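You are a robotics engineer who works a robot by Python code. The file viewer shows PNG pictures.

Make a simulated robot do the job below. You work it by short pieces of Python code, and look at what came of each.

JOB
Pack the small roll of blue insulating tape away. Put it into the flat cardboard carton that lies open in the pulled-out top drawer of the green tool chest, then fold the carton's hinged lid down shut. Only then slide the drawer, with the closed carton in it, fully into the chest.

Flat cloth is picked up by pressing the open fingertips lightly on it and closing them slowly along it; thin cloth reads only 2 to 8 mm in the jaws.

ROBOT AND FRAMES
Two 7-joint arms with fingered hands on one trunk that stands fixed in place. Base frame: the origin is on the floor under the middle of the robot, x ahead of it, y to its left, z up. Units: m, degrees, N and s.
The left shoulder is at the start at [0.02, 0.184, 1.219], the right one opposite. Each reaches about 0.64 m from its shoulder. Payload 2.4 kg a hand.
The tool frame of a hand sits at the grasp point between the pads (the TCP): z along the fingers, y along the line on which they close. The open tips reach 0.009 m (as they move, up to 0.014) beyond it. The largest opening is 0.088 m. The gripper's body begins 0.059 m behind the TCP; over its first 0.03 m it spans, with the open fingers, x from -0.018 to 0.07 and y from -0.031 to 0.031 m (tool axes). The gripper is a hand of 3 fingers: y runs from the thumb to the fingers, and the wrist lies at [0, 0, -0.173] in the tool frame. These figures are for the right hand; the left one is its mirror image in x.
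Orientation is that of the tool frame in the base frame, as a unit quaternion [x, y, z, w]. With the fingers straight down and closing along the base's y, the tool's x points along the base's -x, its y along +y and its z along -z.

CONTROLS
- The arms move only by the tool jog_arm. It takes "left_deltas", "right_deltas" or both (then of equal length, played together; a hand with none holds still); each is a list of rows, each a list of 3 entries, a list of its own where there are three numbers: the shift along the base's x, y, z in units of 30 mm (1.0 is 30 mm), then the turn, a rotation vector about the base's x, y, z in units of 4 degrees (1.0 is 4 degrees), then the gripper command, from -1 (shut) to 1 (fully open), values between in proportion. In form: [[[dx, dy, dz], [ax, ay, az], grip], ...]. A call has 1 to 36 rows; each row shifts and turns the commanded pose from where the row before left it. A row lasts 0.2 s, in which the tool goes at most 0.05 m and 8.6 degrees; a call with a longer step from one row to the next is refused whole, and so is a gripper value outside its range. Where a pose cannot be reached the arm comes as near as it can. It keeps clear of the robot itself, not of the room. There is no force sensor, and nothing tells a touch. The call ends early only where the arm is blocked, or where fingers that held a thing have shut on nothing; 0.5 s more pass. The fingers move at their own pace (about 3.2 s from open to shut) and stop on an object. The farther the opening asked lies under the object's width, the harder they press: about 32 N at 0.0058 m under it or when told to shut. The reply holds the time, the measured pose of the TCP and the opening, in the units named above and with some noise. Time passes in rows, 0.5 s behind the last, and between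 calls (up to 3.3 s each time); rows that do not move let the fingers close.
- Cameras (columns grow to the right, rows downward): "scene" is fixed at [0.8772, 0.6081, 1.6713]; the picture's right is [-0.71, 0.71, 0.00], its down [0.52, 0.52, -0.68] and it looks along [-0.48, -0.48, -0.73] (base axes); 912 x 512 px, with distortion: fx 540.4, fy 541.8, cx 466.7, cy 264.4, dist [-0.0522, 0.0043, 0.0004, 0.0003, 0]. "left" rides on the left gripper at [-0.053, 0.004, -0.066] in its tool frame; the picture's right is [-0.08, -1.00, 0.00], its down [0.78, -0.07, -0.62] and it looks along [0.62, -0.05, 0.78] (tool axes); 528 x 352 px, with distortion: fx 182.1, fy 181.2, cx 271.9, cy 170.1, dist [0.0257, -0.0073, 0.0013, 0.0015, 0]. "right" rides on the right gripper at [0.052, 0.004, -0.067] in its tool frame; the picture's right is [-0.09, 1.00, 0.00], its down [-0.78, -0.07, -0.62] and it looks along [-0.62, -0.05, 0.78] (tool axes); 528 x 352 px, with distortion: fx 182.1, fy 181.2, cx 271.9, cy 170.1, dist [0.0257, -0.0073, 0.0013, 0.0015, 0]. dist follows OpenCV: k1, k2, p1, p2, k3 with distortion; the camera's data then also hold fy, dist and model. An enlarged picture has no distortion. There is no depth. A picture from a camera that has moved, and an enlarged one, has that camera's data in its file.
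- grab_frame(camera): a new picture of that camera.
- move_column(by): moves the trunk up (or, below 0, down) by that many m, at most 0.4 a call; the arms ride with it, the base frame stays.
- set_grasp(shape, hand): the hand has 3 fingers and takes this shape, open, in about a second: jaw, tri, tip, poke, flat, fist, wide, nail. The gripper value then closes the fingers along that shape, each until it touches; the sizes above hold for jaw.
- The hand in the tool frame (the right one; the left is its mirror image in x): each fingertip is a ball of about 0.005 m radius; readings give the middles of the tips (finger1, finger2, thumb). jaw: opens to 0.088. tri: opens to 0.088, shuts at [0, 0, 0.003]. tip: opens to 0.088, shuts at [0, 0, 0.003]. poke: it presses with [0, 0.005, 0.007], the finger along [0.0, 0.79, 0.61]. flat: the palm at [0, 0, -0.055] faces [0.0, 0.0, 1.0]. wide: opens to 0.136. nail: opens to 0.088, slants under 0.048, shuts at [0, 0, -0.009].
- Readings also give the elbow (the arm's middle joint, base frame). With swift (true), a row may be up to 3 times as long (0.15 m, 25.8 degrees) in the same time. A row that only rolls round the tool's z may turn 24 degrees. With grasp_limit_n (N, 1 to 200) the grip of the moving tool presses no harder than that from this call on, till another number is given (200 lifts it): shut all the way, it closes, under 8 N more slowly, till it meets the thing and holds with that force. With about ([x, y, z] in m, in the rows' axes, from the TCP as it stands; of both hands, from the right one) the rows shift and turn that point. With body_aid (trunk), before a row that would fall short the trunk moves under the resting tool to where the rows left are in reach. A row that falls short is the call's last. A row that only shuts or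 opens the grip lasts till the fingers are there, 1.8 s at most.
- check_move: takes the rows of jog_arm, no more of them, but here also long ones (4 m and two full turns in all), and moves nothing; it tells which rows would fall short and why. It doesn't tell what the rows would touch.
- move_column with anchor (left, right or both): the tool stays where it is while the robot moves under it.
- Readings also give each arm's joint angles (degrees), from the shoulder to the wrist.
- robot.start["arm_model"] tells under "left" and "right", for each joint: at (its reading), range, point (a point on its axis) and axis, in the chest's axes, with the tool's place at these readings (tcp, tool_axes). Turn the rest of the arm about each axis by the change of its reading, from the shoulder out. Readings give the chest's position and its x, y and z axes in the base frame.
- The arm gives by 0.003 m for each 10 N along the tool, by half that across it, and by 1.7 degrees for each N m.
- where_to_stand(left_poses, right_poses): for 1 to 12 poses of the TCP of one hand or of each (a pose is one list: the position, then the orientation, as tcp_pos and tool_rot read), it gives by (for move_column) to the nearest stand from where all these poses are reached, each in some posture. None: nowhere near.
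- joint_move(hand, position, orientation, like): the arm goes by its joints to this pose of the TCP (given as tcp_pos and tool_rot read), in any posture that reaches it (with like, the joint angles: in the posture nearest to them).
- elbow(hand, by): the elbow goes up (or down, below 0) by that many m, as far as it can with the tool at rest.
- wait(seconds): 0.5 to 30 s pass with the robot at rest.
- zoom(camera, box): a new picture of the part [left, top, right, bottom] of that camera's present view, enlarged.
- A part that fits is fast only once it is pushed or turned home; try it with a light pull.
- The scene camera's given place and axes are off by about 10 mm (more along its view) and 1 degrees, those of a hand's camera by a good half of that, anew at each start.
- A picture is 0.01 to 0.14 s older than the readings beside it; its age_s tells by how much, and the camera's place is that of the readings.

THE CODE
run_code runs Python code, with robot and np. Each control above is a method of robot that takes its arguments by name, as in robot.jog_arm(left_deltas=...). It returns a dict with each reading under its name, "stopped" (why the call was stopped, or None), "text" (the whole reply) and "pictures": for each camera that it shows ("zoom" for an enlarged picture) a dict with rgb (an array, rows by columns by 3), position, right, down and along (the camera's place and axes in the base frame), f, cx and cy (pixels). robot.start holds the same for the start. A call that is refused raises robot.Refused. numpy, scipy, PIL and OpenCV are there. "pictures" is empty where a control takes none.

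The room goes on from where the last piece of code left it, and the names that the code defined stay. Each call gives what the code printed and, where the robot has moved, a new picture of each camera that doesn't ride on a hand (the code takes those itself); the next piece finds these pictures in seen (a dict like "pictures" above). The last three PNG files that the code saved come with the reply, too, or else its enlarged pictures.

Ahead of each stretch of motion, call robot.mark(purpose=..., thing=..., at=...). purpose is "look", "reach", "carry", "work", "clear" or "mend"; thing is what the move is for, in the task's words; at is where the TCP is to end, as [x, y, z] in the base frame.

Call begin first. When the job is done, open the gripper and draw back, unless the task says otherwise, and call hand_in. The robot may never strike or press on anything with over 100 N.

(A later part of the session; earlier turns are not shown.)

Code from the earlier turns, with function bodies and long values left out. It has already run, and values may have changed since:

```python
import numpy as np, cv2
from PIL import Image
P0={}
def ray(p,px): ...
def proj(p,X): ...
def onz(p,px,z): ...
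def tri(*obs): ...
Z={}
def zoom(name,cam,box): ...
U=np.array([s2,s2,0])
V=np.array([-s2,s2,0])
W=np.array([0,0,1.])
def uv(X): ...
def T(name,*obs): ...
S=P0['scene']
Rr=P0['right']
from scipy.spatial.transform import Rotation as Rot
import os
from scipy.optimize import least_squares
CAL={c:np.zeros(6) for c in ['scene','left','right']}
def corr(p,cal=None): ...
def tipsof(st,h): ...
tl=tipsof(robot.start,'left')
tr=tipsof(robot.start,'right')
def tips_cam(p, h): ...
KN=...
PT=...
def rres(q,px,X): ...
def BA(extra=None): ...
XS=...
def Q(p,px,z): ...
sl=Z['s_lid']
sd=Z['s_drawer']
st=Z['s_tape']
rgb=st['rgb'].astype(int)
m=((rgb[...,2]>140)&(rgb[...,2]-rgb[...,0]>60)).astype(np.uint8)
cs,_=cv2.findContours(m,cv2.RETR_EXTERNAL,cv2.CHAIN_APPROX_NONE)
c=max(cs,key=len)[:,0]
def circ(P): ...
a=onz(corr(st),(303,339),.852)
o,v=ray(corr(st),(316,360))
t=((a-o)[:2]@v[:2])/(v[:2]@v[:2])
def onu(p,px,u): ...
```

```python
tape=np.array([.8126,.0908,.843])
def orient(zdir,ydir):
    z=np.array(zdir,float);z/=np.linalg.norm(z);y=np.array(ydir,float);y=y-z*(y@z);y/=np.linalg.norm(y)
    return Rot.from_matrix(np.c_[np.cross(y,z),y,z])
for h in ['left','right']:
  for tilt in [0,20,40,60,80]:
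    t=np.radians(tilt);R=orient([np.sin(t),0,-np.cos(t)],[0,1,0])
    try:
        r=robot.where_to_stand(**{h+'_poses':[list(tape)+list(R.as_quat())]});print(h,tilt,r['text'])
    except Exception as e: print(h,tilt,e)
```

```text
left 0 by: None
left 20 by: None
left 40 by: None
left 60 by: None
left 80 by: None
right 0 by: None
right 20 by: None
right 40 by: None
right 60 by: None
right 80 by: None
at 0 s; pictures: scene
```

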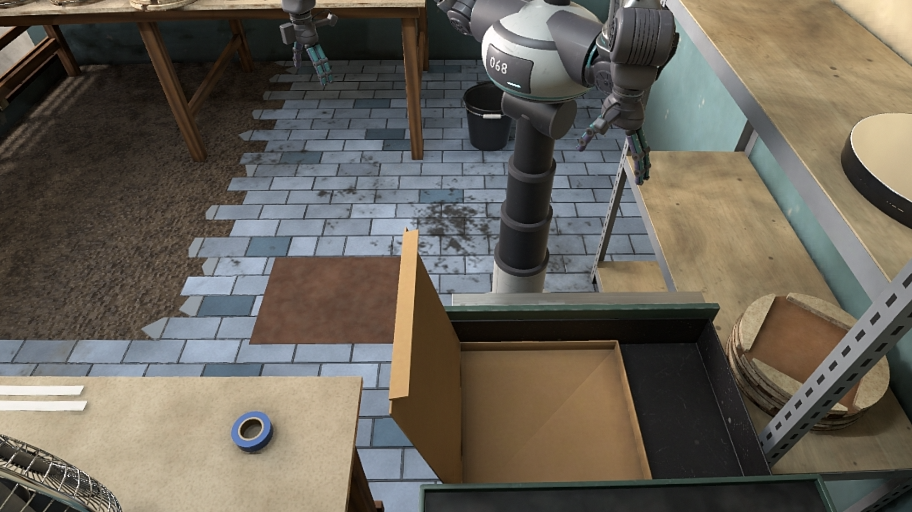

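```python
ST=robot.start
def pose(h,st=None):
    st=st or ST;return np.array(st[h+'_tcp_pos']),Rot.from_quat(st[h+'_tool_rot'])
def row(p0,R0,p1,R1,g): return [list(map(float,(p1-p0)/.03)),list(map(float,np.degrees((R1*R0.inv()).as_rotvec())/4)),float(g)]
for h in ['left','right']:
  for tilt in [0,45,80]:
    t=np.radians(tilt);R=orient([np.sin(t),0,-np.cos(t)],[0,1,0]);p0,R0=pose(h)
    try:
        r=robot.check_move(**{h+'_deltas':[row(p0,R0,tape,R,1)]});print(h,tilt,r['text'])
    except Exception as e: print(h,tilt,e)
for h in ['left','right']:
  for x in [.5,.6,.65,.7,.75]:
    o=[]
    for tilt in [0,45,80]:
        t=np.radians(tilt);R=orient([np.sin(t),0,-np.cos(t)],[0,1,0])
        o.append(robot.where_to_stand(**{h+'_poses':[[x,.09,.843]+list(R.as_quat())]})['text'])
    print(h,x,o)
```

```text
left 0 left hand would fall short: row 1 (row 1: the arm is stretched; short by 0.451 m and 0.0 degrees; no clear posture reaches the last pose from here; with body_aid the robot looks for a place from which the rows are in reach)
left fingertips at the last pose, as now bent (base frame): [[0.82, 0.139, 0.839], [0.804, 0.139, 0.839], [0.812, 0.04, 0.839]]
left 45 left hand would fall short: row 1 (row 1: the arm is stretched; short by 0.355 m and 22.0 degrees; no clear posture reaches the last pose from here; with body_aid the robot looks for a place from which the rows are in reach)
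left fingertips at the last pose, as now bent (base frame): [[0.82, 0.139, 0.846], [0.809, 0.139, 0.835], [0.814, 0.04, 0.84]]
left 80 left hand would fall short: row 1 (row 1: the arm is stretched; short by 0.284 m and 33.0 degrees; no clear posture reaches the last pose from here; with body_aid the robot looks for a place from which the rows are in reach)
left fingertips at the last pose, as now bent (base frame): [[0.817, 0.139, 0.85], [0.814, 0.139, 0.834], [0.815, 0.04, 0.842]]
right 0 right hand would fall short: row 1 (row 1: the arm is stretched; short by 0.497 m and 0.0 degrees; no clear posture reaches the last pose from here; with body_aid the robot looks for a place from which the rows are in reach)
right fingertips at the last pose, as now bent (base frame): [[0.805, 0.14, 0.838], [0.821, 0.14, 0.838], [0.813, 0.041, 0.839]]
right 45 right hand would fall short: row 1 (row 1: the arm is stretched; short by 0.428 m and 29.0 degrees; no clear posture reaches the last pose from here; with body_aid the robot looks for a place from which the rows are in reach)
right fingertips at the last pose, as now bent (base frame): [[0.81, 0.14, 0.834], [0.821, 0.14, 0.845], [0.815, 0.041, 0.84]]
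right 80 right hand would fall short: row 1 (row 1: the arm is stretched; short by 0.355 m and 43.0 degrees; no clear posture reaches the last pose from here; with body_aid the robot looks for a place from which the rows are in reach)
right fingertips at the last pose, as now bent (base frame): [[0.815, 0.14, 0.834], [0.818, 0.14, 0.85], [0.816, 0.041, 0.842]]
left 0.5 ['by: None', 'by: -0.2', 'by: -0.2']
left 0.6 ['by: None', 'by: None', 'by: -0.3']
left 0.65 ['by: None', 'by: None', 'by: None']
left 0.7 ['by: None', 'by: None', 'by: None']
left 0.75 ['by: None', 'by: None', 'by: None']
right 0.5 ['by: None', 'by: None', 'by: -0.3']
right 0.6 ['by: None', 'by: None', 'by: None']
right 0.65 ['by: None', 'by: None', 'by: None']
right 0.7 ['by: None', 'by: None', 'by: None']
right 0.75 ['by: None', 'by: None', 'by: None']
at 0 s; pictures: scene
```

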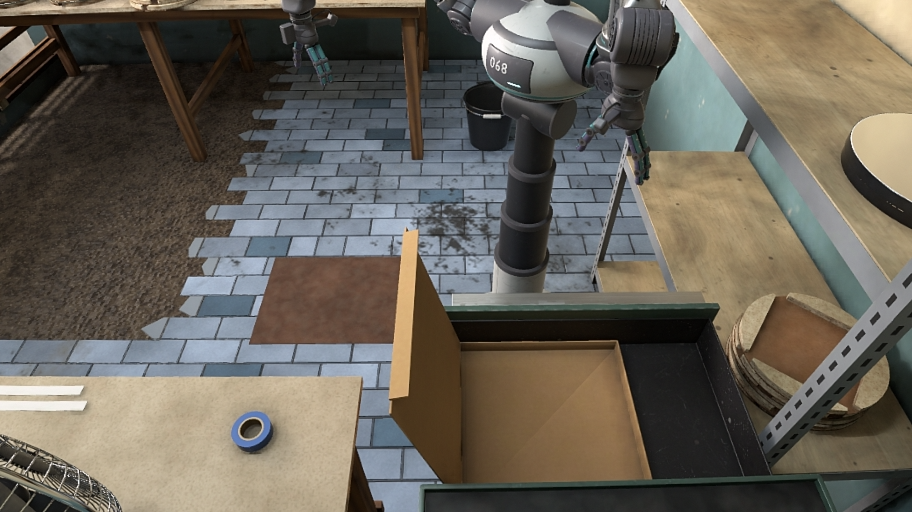

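```python
t=np.radians(60);R=orient([np.sin(t),0,-np.cos(t)],[0,1,0]);p0,R0=pose('left')
try:
    r=robot.check_move(left_deltas=[row(p0,R0,tape,R,1)],body_aid='trunk');print(r['text'])
except Exception as e: print('ERR',e)
print(proj(corr(Rr),tape)*2)
def zoom(name,cam,box):
    r=robot.zoom(camera=cam,box=box);p=r['pictures']['zoom'];p['cam']=cam;Z[name]=p
    Image.fromarray(p['rgb']).save(name+'.png');return p
zoom('s_trunk','scene',[420,0,680,200]);zoom('s_shelf','scene',[660,260,912,470]);zoom('s_up','scene',[660,0,912,260])
```

```text
left hand would fall short: row 1 (row 1: the arm is stretched; short by 0.319 m and 28.0 degrees; no clear posture reaches the last pose from here; with body_aid the robot looks for a place from which the rows are in reach)
left fingertips at the last pose, as now bent (base frame): [[0.819, 0.139, 0.848], [0.811, 0.139, 0.834], [0.815, 0.04, 0.841]]
[[789.7956 416.3174]]
at 0 s; pictures: scene, s_trunk.png, s_shelf.png, s_up.png
```

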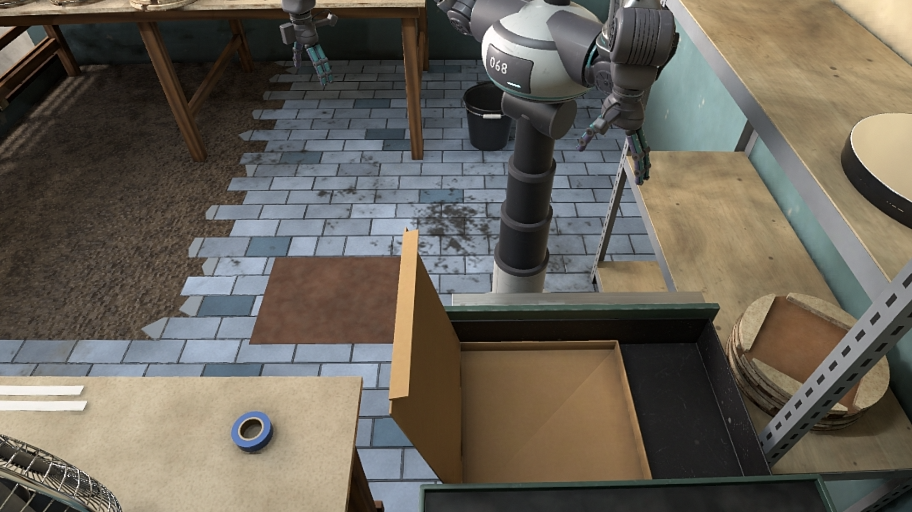

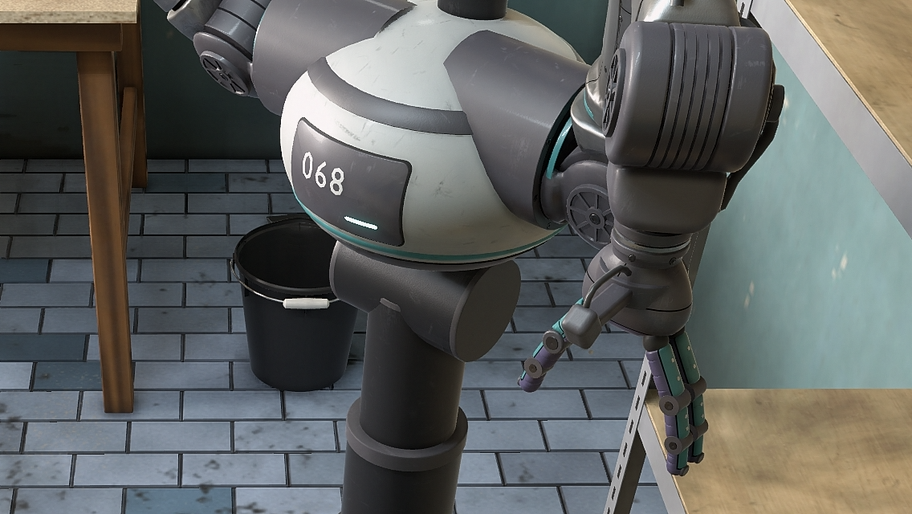

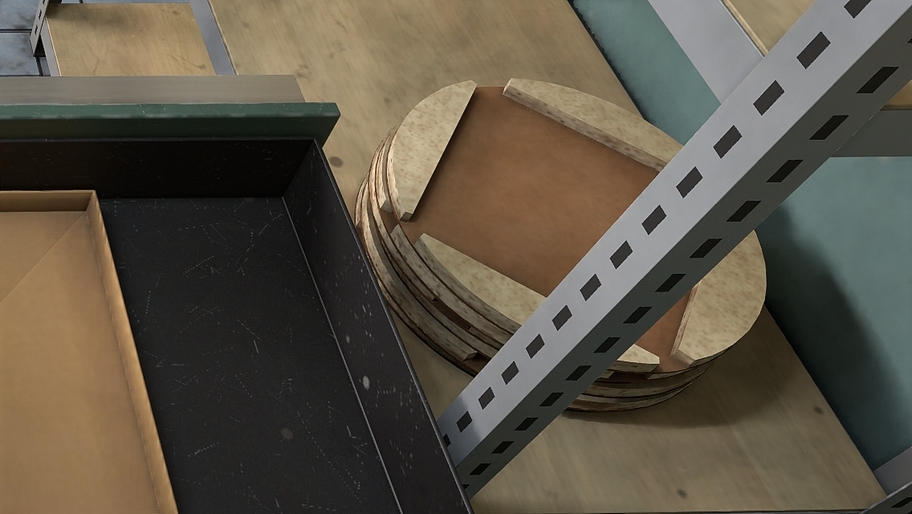

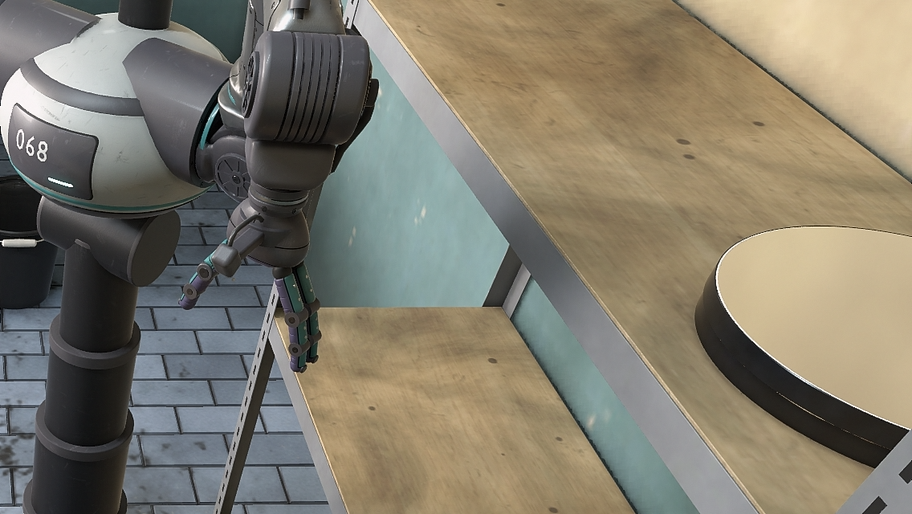

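```python
def xyz(q): return q[0]*U+q[1]*V+q[2]*W
SL=np.array([.0206,.1845,1.218]);SR=np.array([.0206,-.1841,1.218])
print('tape from shoulders',np.linalg.norm((tape-SL)[:2]),np.linalg.norm((tape-SR)[:2]))
cor=xyz([.527,-.346,.833]);print('corner',cor,np.linalg.norm((cor-SL)[:2]))
d=(cor-SL);d[2]=0;d/=np.linalg.norm(d)
for dist in [.59,.60,.61,.62,.63,.64]:
    o=[]
    for dip in [0,10,20,30]:
        t=np.radians(dip);R=orient(d*np.cos(t)-W*np.sin(t),[0,1,0]);p=SL+d*dist;p[2]=.843
        o.append(robot.where_to_stand(left_poses=[list(p)+list(R.as_quat())])['text'])
    print(dist,o)
# how far does check_move let the right arm go, level and downward?
p0,R0=pose('right')
for dv in [np.array([1,0,0.]),np.array([1,0,-1.])/2**.5,np.array([.3,0,-1.])/1.044]:
    R=orient(dv,[0,1,0]);a=SR+dv*.55;b=SR+dv*.80
    print(dv,robot.check_move(right_deltas=[row(p0,R0,a,R,1),row(a,R,b,R,1)])['text'])
o,v=ray(corr(Z['s_trunk']),(487,310));print('waist cap',o+v*(0-o[0])/v[0])
zoom('r_fan','right',[420,230,528,352]);zoom('r_low','right',[180,90,390,280]);zoom('r_hinge','right',[450,20,528,180])
```

```text
tape from shoulders 0.7975234730087887 0.8383519606943136
corner [0.6173 0.128  0.833 ] 0.5993744416709196
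0.59 ['by: -0.4', 'by: -0.3', 'by: -0.3', 'by: None']
0.6 ['by: -0.4', 'by: -0.3', 'by: -0.3', 'by: None']
0.61 ['by: -0.4', 'by: None', 'by: None', 'by: None']
0.62 ['by: None', 'by: None', 'by: None', 'by: None']
0.63 ['by: None', 'by: None', 'by: None', 'by: None']
0.64 ['by: None', 'by: None', 'by: None', 'by: None']
[1. 0. 0.] right hand would fall short: row 2 (row 2: the arm is stretched; short by 0.166 m and 0.0 degrees; no clear posture reaches the last pose from here; with body_aid the robot looks for a place from which the rows are in reach)
right fingertips at the last pose, as now bent (base frame): [[0.825, -0.135, 1.209], [0.825, -0.135, 1.225], [0.824, -0.234, 1.217]]
[ 0.7071  0.     -0.7071] right hand would fall short: row 2 (row 2: the arm is stretched; short by 0.167 m and 0.0 degrees; the last pose is in reach with the trunk moved by -0.35 m; with body_aid the robot looks for a place from which the rows are in reach)
right fingertips at the last pose, as now bent (base frame): [[0.584, -0.135, 0.643], [0.595, -0.135, 0.654], [0.589, -0.234, 0.649]]
[ 0.2874  0.     -0.9579] right hand would fall short: row 2 (row 2: the arm is stretched; short by 0.165 m and 0.0 degrees; the last pose is in reach with the trunk moved by -0.25 m; with body_aid the robot looks for a place from which the rows are in reach)
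right fingertips at the last pose, as now bent (base frame): [[0.244, -0.135, 0.445], [0.26, -0.135, 0.449], [0.252, -0.234, 0.448]]
waist cap [0.     0.0653 1.0573]
at 0 s; pictures: scene, r_fan.png, r_low.png, r_hinge.png
```

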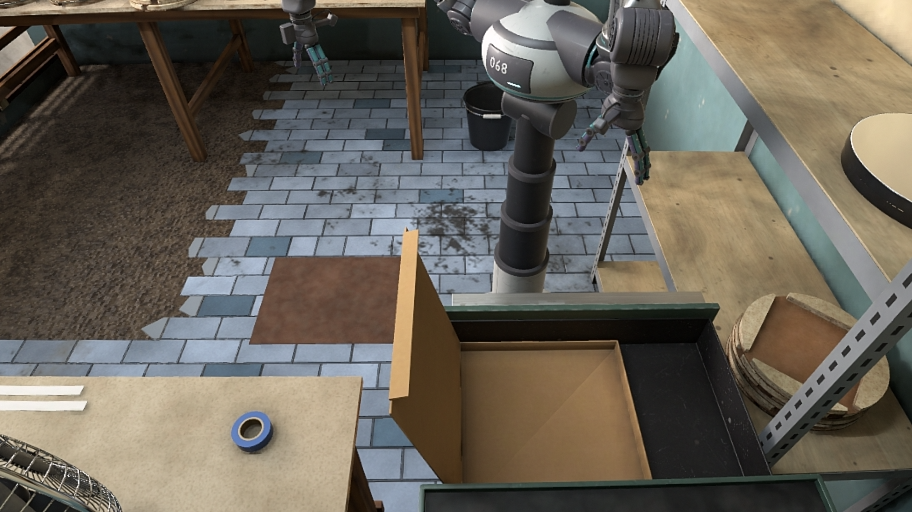

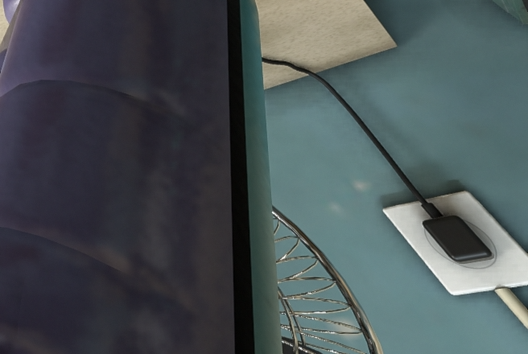

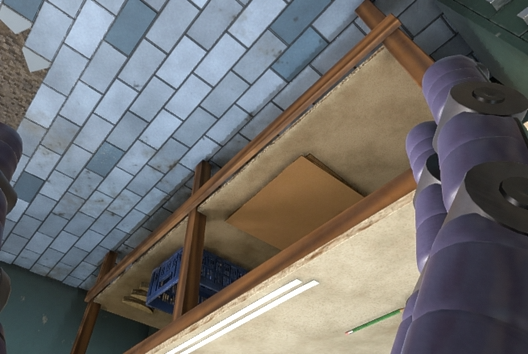

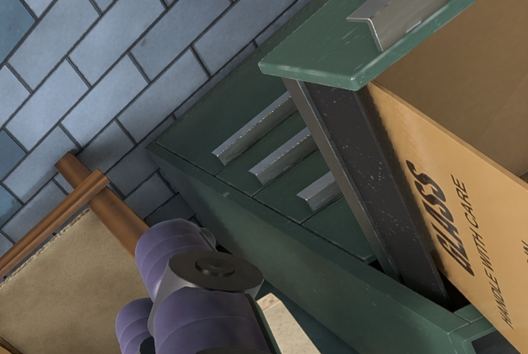

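```python
AM=robot.start['arm_model']
def fk(h,q,zc=1.2178):
    m=AM[h];R=np.eye(3);t=np.zeros(3);pts=[]
    for i in range(7):
        a=np.array(m['axis'][i]);a=a/np.linalg.norm(a);p=np.array(m['point'][i])
        pts.append(R@p+t)
        Ri=Rot.from_rotvec(a*np.radians(q[i]-m['at'][i])).as_matrix()
        t=t+R@(p-Ri@p);R=R@Ri
    o=np.array([.0009,.0002,zc])
    return R@np.array(m['tcp'])+t+o,Rot.from_matrix(R@np.array(m['tool_axes']).T),np.array(pts)+o
def ik(h,p,R,q0,zc,w=2e-4):
    rg=np.array(AM[h]['range']);q0=np.clip(q0,rg[:,0]+.1,rg[:,1]-.1)
    def f(q):
        a,b,_=fk(h,q,zc);return np.r_[a-p,.2*(b*R.inv()).as_rotvec(),w*np.radians(q-q0)]
    s=least_squares(f,q0,bounds=(rg[:,0],rg[:,1]),max_nfev=60)
    return s.x,np.linalg.norm(s.fun[:6])
ang=np.radians(106);lup=V*np.cos(ang)+W*np.sin(ang);lout=-V*np.sin(ang)+W*np.cos(ang)
hinge=xyz([.394,-.170,.751])
G=hinge+lup*.14+U*.05
rng=np.random.default_rng(0)
for nm,y in [('cam up',lout),('cam down',-lout)]:
    R=orient(U,y);print(nm,uv(G),R.as_quat())
    for k in range(8):
        rg=np.array(AM['right']['range']);q,e=ik('right',G,R,rng.uniform(rg[:,0],rg[:,1]) if k else np.array(AM['right']['at']),1.08)
        if e<.002: print(q.round(0),uv(fk('right',q,1.08)[2][3]))
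print('fan',tri((corr(S),(60,452)),(corr(Z['r_fan']),(330,262))))
for z in [1.1,1.2,1.3]: print([Q(S,px,z) for px in [(0,435),(60,453),(110,488)]])
```

```text
cam up [ 0.444  -0.2086  0.8856] [ 0.6846  0.177   0.6093 -0.3589]
[  67.   -8.   73.   51.  121.  -31. -111.] [ 0.0749 -0.253   0.9807]
[ 45. -10. 118.  51. -90.   9.  51.] [ 0.0526 -0.2212  0.926 ]
[ 60.  -7.  86.  51. -67.  25.  62.] [ 0.0665 -0.2496  0.9629]
[ 48.  -9. 113.  51. -85.  11.  51.] [ 0.054  -0.2274  0.9309]
cam down [ 0.444  -0.2086  0.8856] [-0.177   0.6846  0.3589  0.6093]
[ 76. -13.  51.  51. -46.  40. -99.] [ 0.091  -0.2467  1.0107]
[  54.   -7.   99.   51.  -75.   19. -124.] [ 0.0595 -0.2414  0.9463]
[ 38. -16. 136.  51. -50.  -2. 172.] [ 0.0507 -0.1953  0.9137]
[ 83. -21.  31.  51. 147. -47.  93.] [ 0.1049 -0.2284  1.0323]
fan (array([0.9632, 0.1896, 1.121 ]), [0.0392, 0.0392])
[array([ 0.7769, -0.6941,  1.1   ]), array([ 0.7963, -0.6127,  1.1   ]), array([ 0.8334, -0.5396,  1.1   ])]
[array([ 0.8252, -0.6014,  1.2   ]), array([ 0.8412, -0.5346,  1.2   ]), array([ 0.8716, -0.4746,  1.2   ])]
[array([ 0.8735, -0.5088,  1.3   ]), array([ 0.886 , -0.4565,  1.3   ]), array([ 0.9098, -0.4095,  1.3   ])]
at 0 s; pictures: none, as the robot has not moved
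```

```python
ZC=1.08
Rg=orient(U,lout);Gpre=hinge+lup*.145-U*.065
qpre,e=ik('right',Gpre,Rg,np.array([76,-13,51,60,-46,40,81.]),ZC);print(qpre.round(1),e,uv(Gpre))
q0=np.array(AM['right']['at'])
for s in np.linspace(0,1,9):
    p,R,pts=fk('right',q0+(qpre-q0)*s,ZC);print(round(s,2),uv(p),uv(pts[5]),uv(pts[3]))
# carton frame: a along hinge (from the front), b toward the free side, c up from the bottom
C0=Rot.from_matrix(np.c_[U,V,W]);O0=xyz([.394,-.170,.7205]);LA,LB,LC=.33,.326,.0305
G=hinge+lup*.145+U*.05
gC=C0.inv().apply(G-O0);RgC=C0.inv()*Rg
def cpose(psi,th,ro=0): return Rot.from_euler('ZYX',[45+psi,th,ro],degrees=True)
def rake_pose(tp,psi,th,back,l=.27,zb=.836):
    Rc=cpose(psi,th);e=np.array([np.cos(np.radians(45+psi)),np.sin(np.radians(45+psi)),0])
    Cc=tp+e*back;Cc[2]=zb;O=Cc-Rc.apply([LA,l,0]);return O+Rc.apply(gC),Rc*RgC
from scipy.spatial.transform import Slerp
way=[(Gpre,Rg),(G,Rg),(G+W*.18,Rg),rake_pose(tape,-64,15,.06,zb=.88),rake_pose(tape,-64,25,.07),rake_pose(xyz([.544,-.362,.843]),-52,25,.064)]
q=qpre
for (a,Ra),(b,Rb) in zip(way,way[1:]):
    sl_=Slerp([0,1],Rot.concatenate([Ra,Rb]))
    for s in np.linspace(0,1,9)[1:]: q,e=ik('right',a+(b-a)*s,sl_(s),q,ZC)
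    pts=fk('right',q,ZC)[2];print(uv(b),q.round(0),round(e,4),'wrist dist',np.linalg.norm(pts[5]-pts[1]).round(3))
```

```text
[ 85.3   8.4  46.9  99.4 -41.2  63.8  64. ] 3.536681347289018e-07 [ 0.329  -0.21    0.8904]
0.0 [ 0.0695 -0.4571  1.0336] [ 0.0694 -0.4571  1.2067] [-0.1165 -0.3365  1.2256]
0.12 [ 0.1319 -0.4514  0.9946] [ 0.1017 -0.4436  1.1649] [-0.0905 -0.3432  1.214 ]
0.25 [ 0.1903 -0.432   0.9588] [ 0.1284 -0.4248  1.1203] [-0.0653 -0.3484  1.1981]
0.38 [ 0.2416 -0.4006  0.9284] [ 0.1489 -0.4006  1.0746] [-0.0415 -0.3516  1.1784]
0.5 [ 0.2831 -0.3606  0.9055] [ 0.1628 -0.3709  1.0296] [-0.0196 -0.3522  1.1554]
0.62 [ 0.3129 -0.3169  0.8912] [ 0.1701 -0.3362  0.987 ] [-0.0001 -0.35    1.1295]
0.75 [ 0.3305 -0.2745  0.8853] [ 0.171  -0.2972  0.9486] [ 0.0167 -0.3447  1.1015]
0.88 [ 0.3356 -0.2379  0.886 ] [ 0.166  -0.2547  0.9159] [ 0.0303 -0.3359  1.0723]
1.0 [ 0.329  -0.21    0.8904] [ 0.1559 -0.2099  0.8903] [ 0.0408 -0.3238  1.0426]
[ 0.444  -0.21    0.8904] [ 76. -11.  55.  53. -47.  39.  78.] 0.0 wrist dist 0.436
[ 0.444  -0.21    1.0704] [109.  -4.  61.  77. -12.  34.  61.] 0.0 wrist dist 0.392
[ 0.2872 -0.4966  1.1166] [130.  10.  40.  76.  56.  54.  30.] 0.0 wrist dist 0.395
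[ 0.3111 -0.5456  1.1083] [114.   4.  49.  36.  80.  47.  -9.] 0.0 wrist dist 0.454
[ 0.2271 -0.4599  1.1083] [142.  30.  42. 103.  58.  49.  21.] 0.0 wrist dist 0.328
at 0 s; pictures: none, as the robot has not moved
```

```python
def upd(r):
    global ST
    ST=r
    print('t',r['clock'],'stopped',r['stopped'],'chest',r['chest position'])
    for h in ['left','right']:
        print(h,'uvz',uv(np.array(r[h+'_tcp_pos'])),'w',r[h+'_grip_width'],'q',r[h+'_joint angles'],'elbow',uv(np.array(r[h+'_elbow'])))
    return r
def snap(name,cam,k=2):
    r=robot.grab_frame(camera=cam);p=r['pictures'][cam];p['cam']=cam;Z[name]=p
    im=Image.fromarray(p['rgb']);im.resize((im.width*k,im.height*k),Image.LANCZOS).save(name+'.png');return p
Gpre=hinge+lup*.145-U*.08
robot.mark(purpose='reach',thing='cardboard carton (to draw the out-of-reach tape near with it)',at=list(map(float,G)))
upd(robot.move_column(by=-.14))
r=upd(robot.joint_move(hand='right',position=list(map(float,Gpre)),orientation=list(map(float,Rg.as_quat())),like=[85,10,47,105,-41,66,63]))
snap('r1','right');snap('l1','left')
```

```text
t 2.3 stopped None chest [0.0008, -0.0001, 1.0785]
left uvz [0.4443 0.0307 1.0929] w 0.0881 q [162.4, 2.2, -35.0, 90.1, 8.6, -74.3, 53.5] elbow [0.2278 0.067  1.298 ]
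right uvz [ 0.0689 -0.4576  1.0328] w 0.0882 q [143.7, 37.6, 29.7, 80.6, -46.9, -80.5, -73.1] elbow [-0.1165 -0.3347  1.226 ]
t 5.4 stopped None chest [0.0008, 0.0, 1.0785]
left uvz [0.4445 0.0314 1.0915] w 0.0881 q [162.4, 2.2, -35.0, 90.2, 8.6, -74.2, 53.5] elbow [0.2263 0.0676 1.3001]
right uvz [ 0.3143 -0.2111  0.8901] w 0.0882 q [86.0, 10.4, 45.7, 103.7, -42.0, 66.1, 63.4] elbow [ 0.0357 -0.3309  1.0434]
at 5 s; pictures: scene, r1.png, l1.png
```

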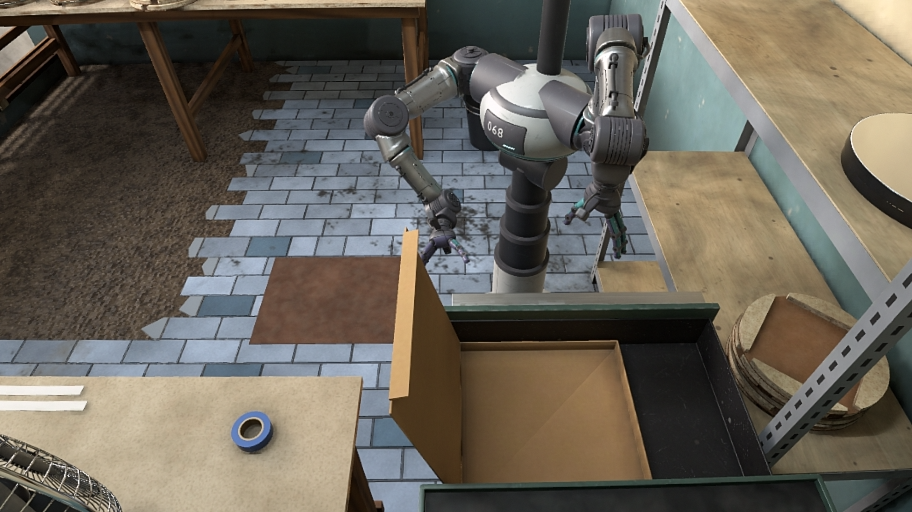

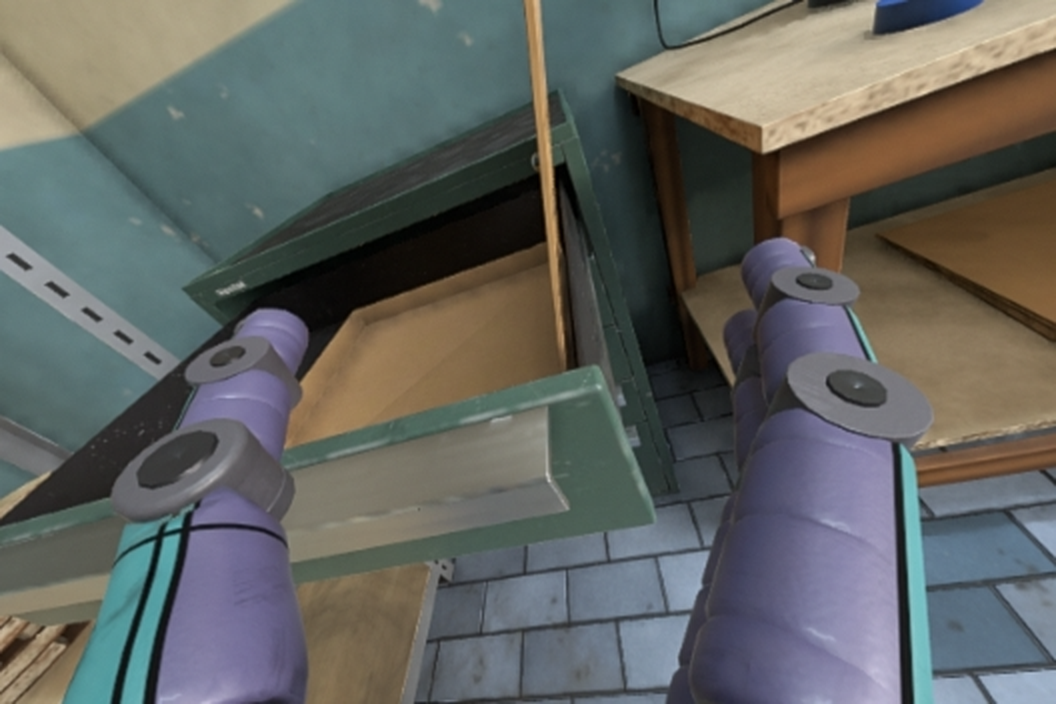

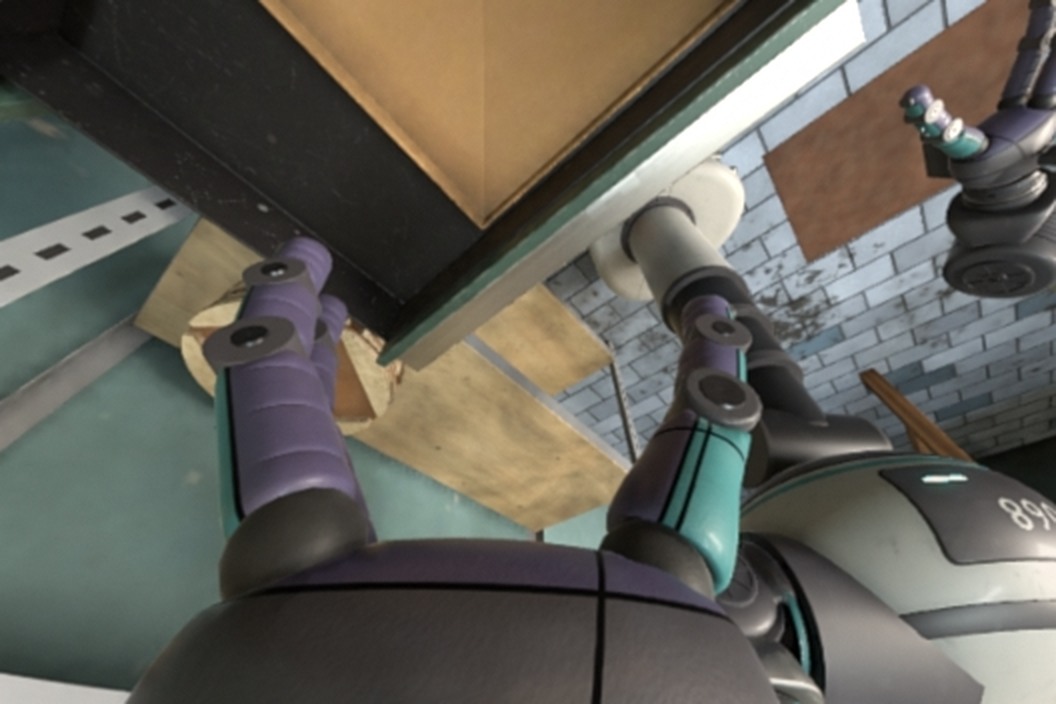

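```python
a=[zoom('r2a','right',[235,30,325,130]),zoom('r2b','right',[240,160,340,270]),zoom('r2c','right',[360,0,500,90]),zoom('r2d','right',[80,120,200,200])]
def mosaic(a,name):
    rows=[np.hstack([p['rgb'] for p in a[i:i+2]]) for i in range(0,len(a),2)]
    im=Image.fromarray(np.vstack(rows));im.save(name)
for n in ['r2a','r2b','r2c','r2d']: os.remove(n+'.png')
mosaic(a,'m.png')
zoom('s2h','scene',[410,190,500,280]);zoom('l2','left',[170,95,270,195])
print(proj(corr(Z['s2h']),tipsof(ST,'right')))
for n,X in [('r2c',XS['bench_c']),('r2c',tape),('r2d',XS['chest_c']),('r2b',XS['handle_r']),('r2a',xyz([.7344,-.2316,.8666]))]: print(n,proj(corr(Z[n]),X))
```

```text
[[228.7548 456.9548]
 [242.5458 487.1515]
 [511.4491 413.6109]]
r2c [[ 78.3048 296.5817]]
r2c [[374.7944  53.685 ]]
r2d [[27.8228 99.9391]]
r2b [[170.5296 181.0117]]
r2a [[272.4734 105.4682]]
at 5 s; pictures: m.png, s2h.png, l2.png
```

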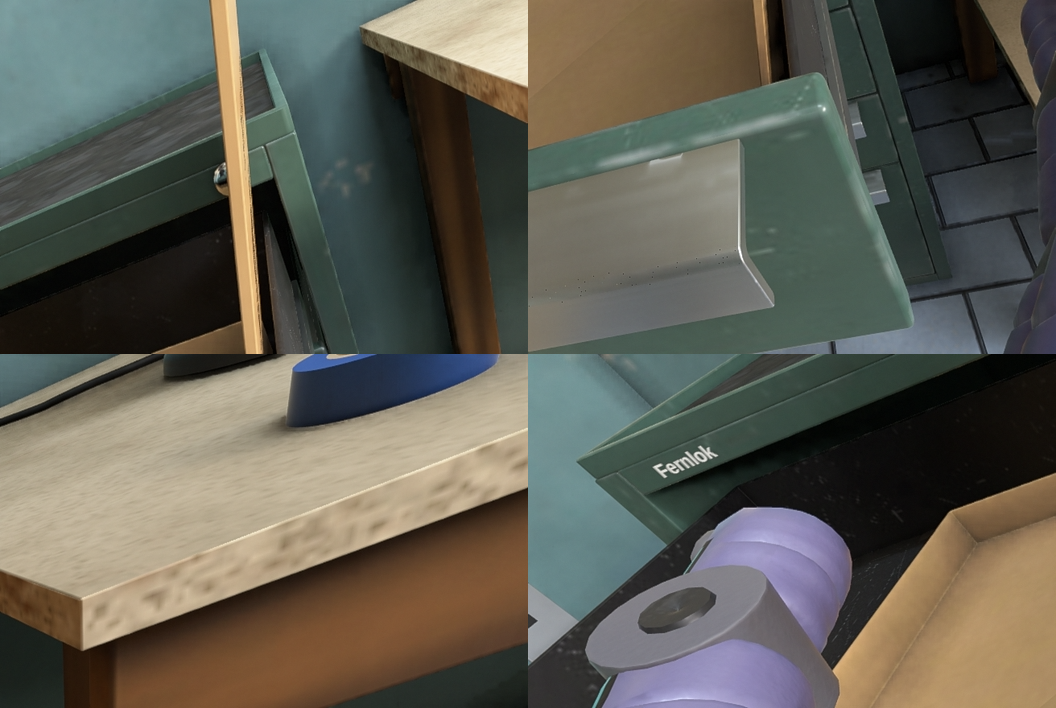

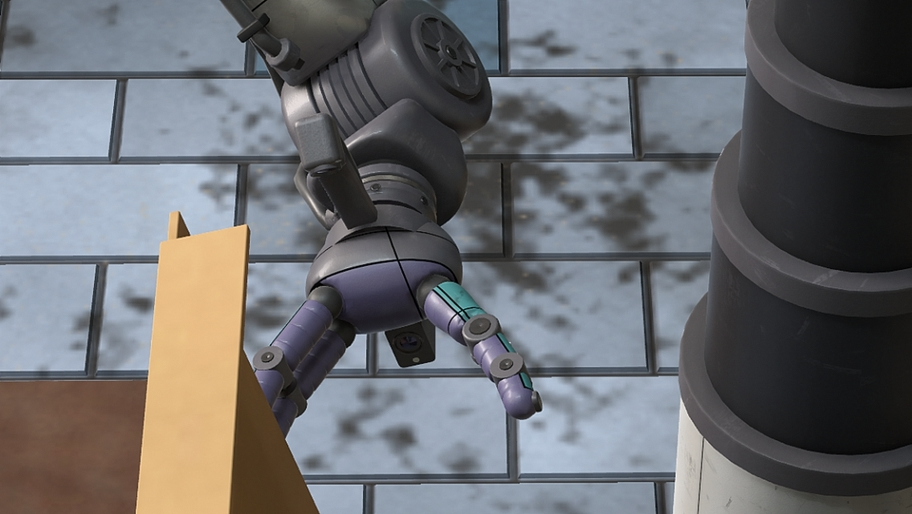

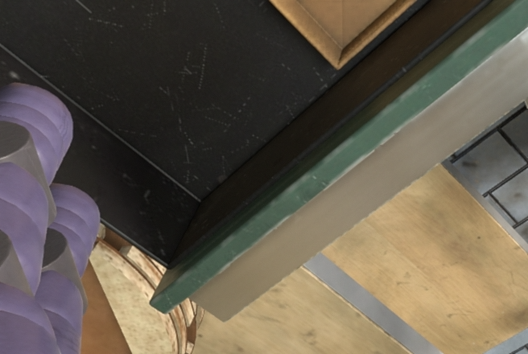

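```python
KN.append((Z['s2h'],(520,403),tipsof(ST,'right')[2],.0015))
PT['handle_r']=[(Z['s_lid'],(497,144)),(Z['l_mat'],(112,58)),(Z['r_drawer'],(388,59)),(Z['r2b'],(213,250))]
PT['bench_c'].append((Z['r2c'],(82,244)))
PT['chest_c'].append((Z['r2d'],(49,107)))
PT['chest_l']=[(Z['s_drawer'],(175,461)),(Z['r2a'],(287,105))]
PT['bench_b']=[(Z['r2a'],(361,26)),(Z['r_fan'],(397,45))]
for n,px in [('carton_c',(337,68)),('front_o',(163,313)),('front_i',(150,303)),('handle_c',(224,322)),('floor_c',(201,203)),('wall_c',(167,268))]: PT[n].append((Z['l2'],px))
ex=lambda X,cal:[(X['strip1'][2]-X['strip2'][2])/.001,(X['strip1'][2]-.003-X['bench_c'][2])/.002,(X['handle_c'][2]-X['handle_r'][2])/.001,(X['chest_c'][2]-X['chest_l'][2])/.001,(X['bench_b'][2]-X['bench_c'][2])/.001]
XS=BA(ex)
zc=XS['carton_c'][2]
print('far free corner',Q(Z['r2d'],(422,156),zc),'hinge front',Q(Z['s_lid'],(513,232),zc))
uf=uv(XS['carton_c'])[0]+.002
for p,px in [(Z['r2a'],(223,0)),(Z['r2a'],(251,353)),(Z['r1'],(266,0)),(Z['r2b'],(238,82)),(Z['s_lidf'],(349,105))]: print('lid edge',onu(p,px,uf))
print('side wall top',[Q(Z['r2b'],px,XS['wall_c'][2]) for px in [(253,0),(262,77)]])
for px in [(232,92),(250,187),(272,198),(323,185)]:
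    o,v=ray(corr(Z['s_rh']),px);print('box',o+v*(-.2749-o[1])/v[1]-np.array(robot.start['right_tcp_pos']))
```

```text
kn scene 0.7; kn scene 1.2; kn scene 1.6; kn scene 0.5; kn scene 0.9; kn scene 0.4; kn left 0.4; kn left 0.8; kn left 0.4; kn right 0.2; kn right 0.5; kn right 0.9; kn scene 1.0; 
 carton_c [0.3926 0.157  0.7374] [np.float64(0.2), np.float64(1.7), np.float64(1.2)]
 front_o [0.3619 0.3552 0.8208] [np.float64(0.1), np.float64(1.2), np.float64(0.9)]
 front_i [0.3727 0.3568 0.8175] [np.float64(0.4), np.float64(1.9), np.float64(0.9)]
 handle_c [0.3268 0.3319 0.8172] [np.float64(0.3), np.float64(1.8), np.float64(1.7)]
 floor_c [0.3787 0.3418 0.7049] [np.float64(0.3), np.float64(2.0), np.float64(2.2)]
 wall_c [0.3779 0.3426 0.7918] [np.float64(0.4), np.float64(1.1), np.float64(1.8)]
 chest_c [0.7365 0.3791 0.8586] [np.float64(0.4), np.float64(1.2), np.float64(1.0)]
 strip1 [ 0.555  -0.8418  0.8428] [np.float64(0.5), np.float64(2.8)]
 strip2 [ 0.6028 -0.8222  0.8428] [np.float64(0.2), np.float64(0.9)]
 bench_c [ 0.5331 -0.3515  0.8375] [np.float64(0.4), np.float64(9.4), np.float64(1.5)]
 handle_r [ 0.3277 -0.1914  0.8172] [np.float64(0.3), np.float64(0.7), np.float64(1.9), np.float64(0.7)]
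 F_mat1 [-0.5751 -0.9602  0.002 ] [np.float64(0.6), np.float64(2.1), np.float64(1.0)]
 F_mat2 [-0.1256 -0.9597  0.002 ] [np.float64(0.2), np.float64(0.5)]
 F_t1 [-0.5808 -0.9132  0.0021] [np.float64(0.2), np.float64(1.1)]
 F_t2 [-0.583  -1.0969  0.0015] [np.float64(0.8), np.float64(1.7), np.float64(2.4)]
 F_t3 [-0.3634 -0.9946  0.002 ] [np.float64(0.1), np.float64(0.4)]
 F_t4 [-0.5807 -0.4608  0.002 ] [np.float64(0.1), np.float64(0.5)]
 chest_l [ 0.7355 -0.2395  0.8584] [np.float64(0.2), np.float64(0.7)]
 bench_b [ 1.2016 -0.3531  0.8374] [np.float64(1.8), np.float64(1.5)]
scene [7.7901 0.0921 1.8706] [0.613  1.0689 0.4021]
left [ 5.4415  8.0458 -5.9612] [-0.2349  0.6455  0.1151]
right [ 6.7217  1.9084 11.8329] [-0.1328 -0.0316 -0.1469]
far free corner [0.7283 0.1575 0.7374] hinge front [ 0.3923 -0.1737  0.7374]
lid edge [ 0.3946 -0.2297  0.9261]
lid edge [ 0.3946 -0.2118  0.8634]
lid edge [ 0.3946 -0.2332  0.9387]
lid edge [ 0.3946 -0.1954  0.8019]
lid edge [ 0.3946 -0.2643  1.0671]
side wall top [array([ 0.451 , -0.2008,  0.7918]), array([ 0.405 , -0.2011,  0.7918])]
box [ 0.0441 -0.      0.1029]
box [ 0.0459 -0.      0.0732]
box [ 0.0392 -0.      0.0675]
box [ 0.0202 -0.      0.0658]
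at 5 s; pictures: none, as the robot has not moved
```

```python
PT['bench_c']=[o for o in PT['bench_c'] if o[0] is not Z['rf']]
import io,contextlib
with contextlib.redirect_stdout(io.StringIO()): XS=BA(ex)
for n in ['carton_c','bench_c','chest_l','wall_c','front_i','floor_c']: print(n,uv(XS[n]))
uf=uv(XS['carton_c'])[0]
E=np.array([onu(p,px,uf) for p,px in [(Z['r2a'],(223,0)),(Z['r2a'],(251,353)),(Z['r1'],(266,0)),(Z['r2b'],(238,82))]])
k=np.polyfit(E[:,2],E[:,1],1);print('lean',np.degrees(np.arctan(-k[0])))
G=xyz([uf+.054,np.polyval(k,.882),.882]);print(uv(G))
CMD={'right':(Gpre.copy(),Rg),'left':(pose('left')[0],Rot.from_quat([0,1,0,0]))};GR={'left':1.,'right':1.}
def plan(h,wps):
    # wps: (pos,R,grip,n rows)
    p,R=CMD[h];g=GR[h];rows=[]
    for p1,R1,g1,n in wps:
        p1=p if p1 is None else np.array(p1,float);R1=R if R1 is None else R1;g1=g if g1 is None else g1
        rv=(R1*R.inv()).as_rotvec()
        for i in range(n): rows.append([list(map(float,(p1-p)/n/.03)),list(map(float,np.degrees(rv)/n/4)),float(g1)])
        p,R,g=p1,R1,g1
    return rows,(p,R),g
def go(left=None,right=None,check=False,**kw):
    a={};ends={}
    for h,w in [('left',left),('right',right)]:
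        if w: rows,e,g=plan(h,w);a[h+'_deltas']=rows;ends[h]=(e,g)
    n=max(len(v) for v in a.values())
    for k_,v in a.items():
        while len(v)<n: v.append([[0,0,0],[0,0,0],v[-1][2]])
    if check: print(robot.check_move(**a)['text']);return
    r=upd(robot.jog_arm(**a,**kw))
    for h,(e,g) in ends.items():
        p,R=pose(h);GR[h]=g;CMD[h]=e if not r['stopped'] else (p,R)
        print(h,'err mm',uv(p-e[0])*1000,'deg',np.degrees((R*e[1].inv()).magnitude()).round(1))
    if r['stopped']: print(r['text'])
    return r
w=[(G-U*.065,Rg,0,3),(G-U*.01,Rg,-.2,4),(G,Rg,-.2,2),(G,Rg,-1,2)]
go(right=w,check=True)
go(right=w)
print(ST['right_fingertips'])
snap('r3','right');zoom('s3','scene',[380,200,800,512])
```

```text
carton_c [0.3921 0.1565 0.738 ]
bench_c [ 0.5346 -0.3507  0.8396]
chest_l [ 0.7353 -0.2388  0.8588]
wall_c [0.3774 0.3418 0.7924]
front_i [0.3722 0.3559 0.818 ]
floor_c [0.3782 0.3408 0.7056]
lean 15.366650304251069
[ 0.4461 -0.2171  0.882 ]
every row is in reach
right fingertips at the last pose, as now bent (base frame): [[0.506, 0.13, 0.876], [0.503, 0.133, 0.861], [0.437, 0.198, 0.896]]
t 9.4 stopped None chest [0.0008, 0.0001, 1.0785]
left uvz [0.4446 0.0315 1.0915] w 0.0881 q [162.4, 2.2, -35.0, 90.2, 8.6, -74.2, 53.5] elbow [0.2263 0.0676 1.3001]
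right uvz [ 0.4455 -0.2184  0.8806] w 0.0002 q [76.0, -13.5, 49.5, 48.1, -48.0, 39.5, 85.2] elbow [ 0.0936 -0.2477  1.0089]
right err mm [-0.6577 -1.2571 -1.4   ] deg 0.1
[[0.0077, 0.0047, 0.002], [-0.0077, 0.0053, 0.0027], [0.0006, -0.0029, 0.0018]]
at 9 s; pictures: scene, r3.png, s3.png
```

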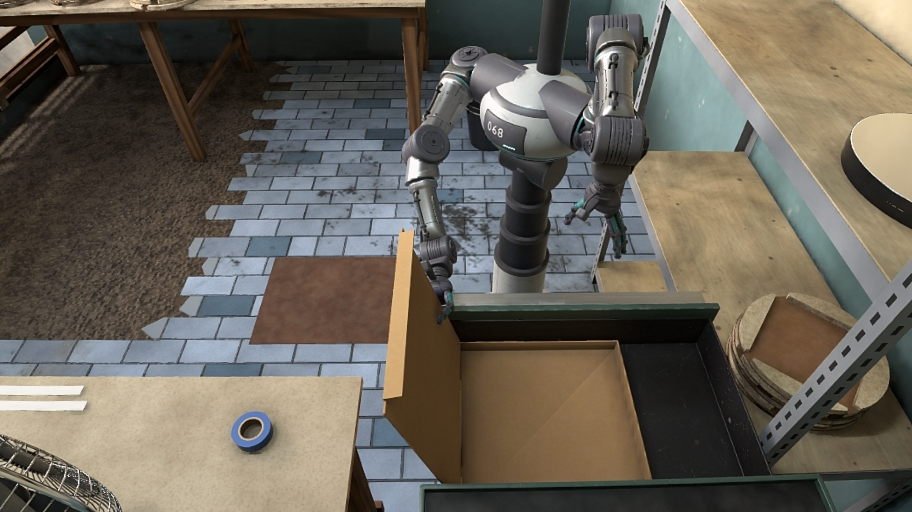

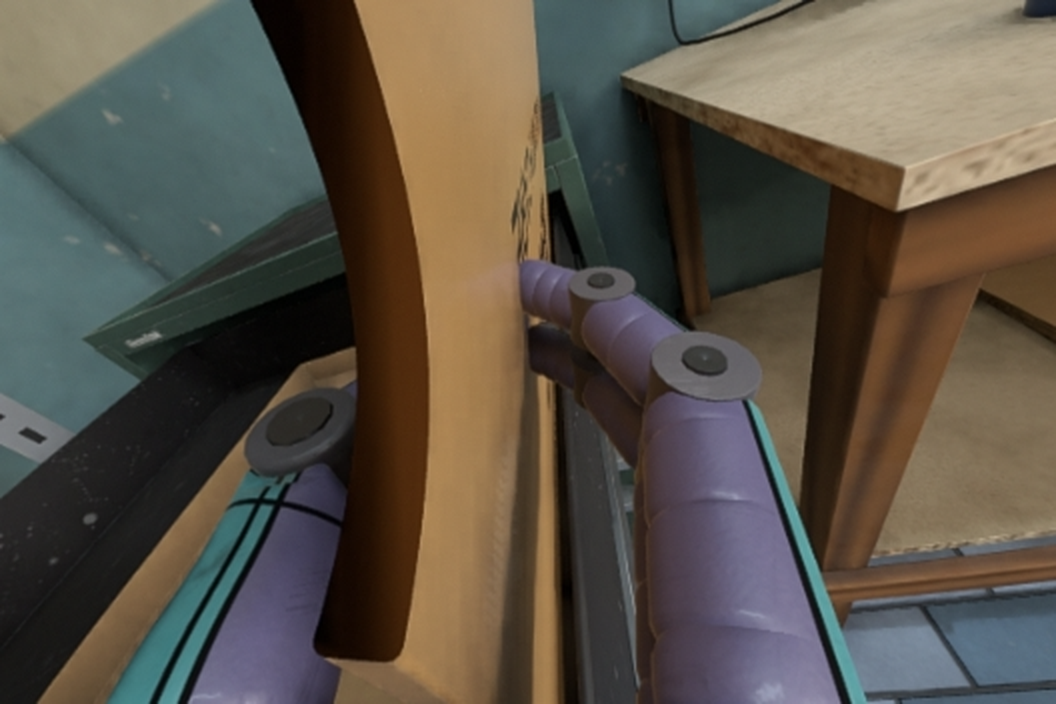

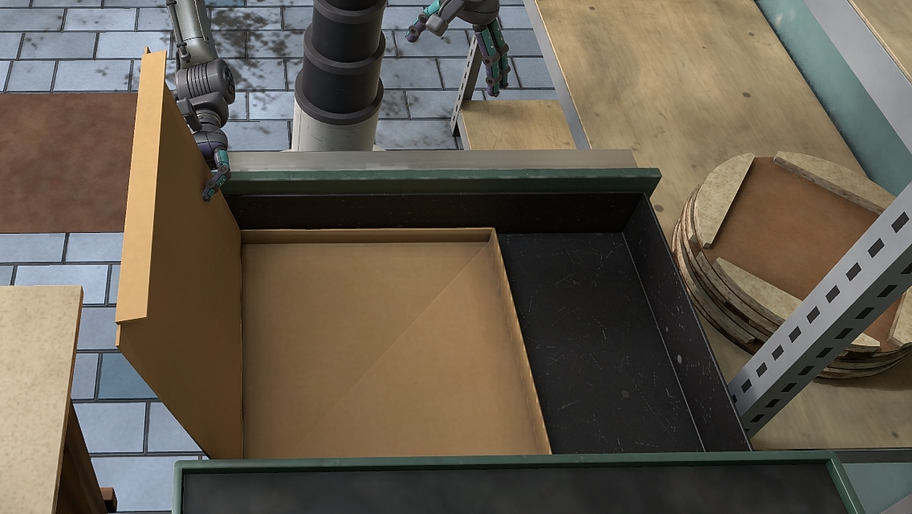

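```python
zoom('s3c','scene',[440,325,640,370]);zoom('l3','left',[210,85,270,130])
robot.mark(purpose='carry',thing='cardboard carton (to draw the tape near with it)',at=list(map(float,G+W*.19)))
go(right=[(G+W*.007-U*.003,Rg,-1,2)])
print(ST['right_fingertips'])
zoom('s4c','scene',[440,325,640,370]);zoom('l4','left',[210,85,270,130])
for n in ['s3c','s4c','l3','l4']: os.remove(n+'.png')
Image.fromarray(np.vstack([Z['s3c']['rgb'][120:400],Z['s4c']['rgb'][120:400]])).save('m.png');mosaic([Z['l3'],Z['l4']],'m2.png')
```

```text
t 10.2 stopped None chest [0.0008, 0.0001, 1.0785]
left uvz [0.4446 0.0314 1.0915] w 0.0881 q [162.4, 2.2, -35.0, 90.2, 8.6, -74.2, 53.5] elbow [0.2266 0.067  1.2989]
right uvz [ 0.4428 -0.2179  0.8881] w 0.0002 q [78.1, -12.0, 50.2, 52.5, -45.4, 40.5, 82.2] elbow [ 0.0868 -0.2559  1.0146]
right err mm [-0.3447 -0.8328 -0.9   ] deg 0.1
[[0.0077, 0.0047, 0.002], [-0.0077, 0.0053, 0.0027], [0.0006, -0.0029, 0.0018]]
at 10 s; pictures: scene, m.png, m2.png
```

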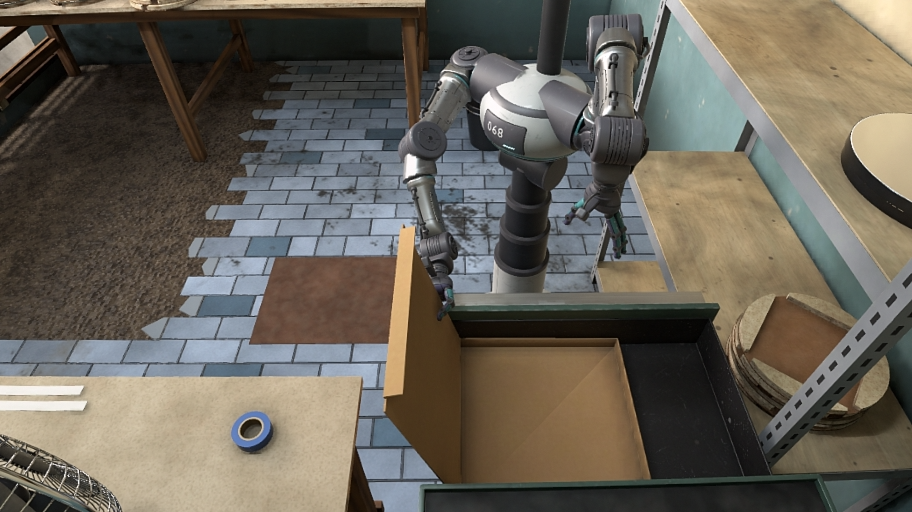

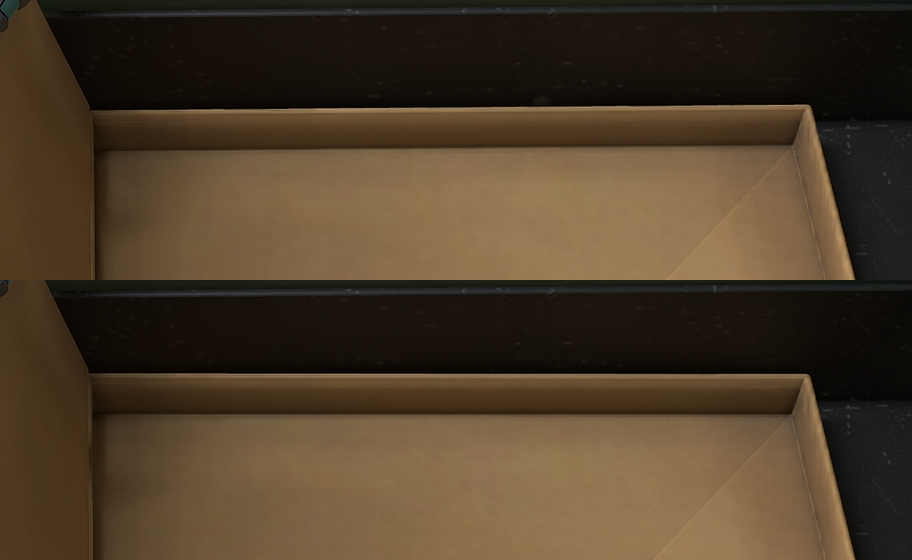

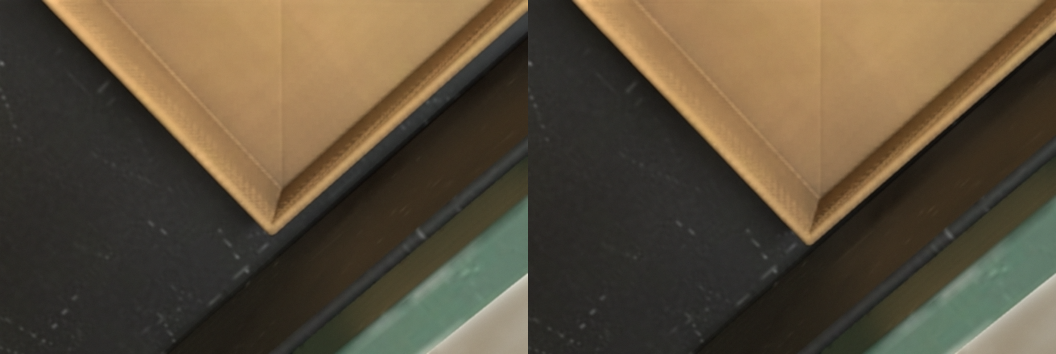

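```python
go(right=[(G+W*.04-U*.003,Rg,-1,4)])
print(ST['right_fingertips'])
zoom('s5','scene',[380,190,800,502]);zoom('l5','left',[170,60,290,160]);snap('r5','right')
```

```text
t 11.4 stopped None chest [0.0009, 0.0001, 1.0785]
left uvz [0.4446 0.0314 1.0915] w 0.0881 q [162.4, 2.2, -35.0, 90.2, 8.6, -74.2, 53.5] elbow [0.2266 0.067  1.2989]
right uvz [ 0.443  -0.2174  0.9231] w 0.0002 q [85.0, -9.4, 52.1, 61.2, -38.5, 40.5, 76.7] elbow [ 0.0872 -0.2642  1.0429]
right err mm [-0.1325 -0.3378  1.1   ] deg 0.1
[[0.0077, 0.0047, 0.002], [-0.0077, 0.0053, 0.0027], [0.0006, -0.0029, 0.0018]]
at 11 s; pictures: scene, s5.png, l5.png, r5.png
```

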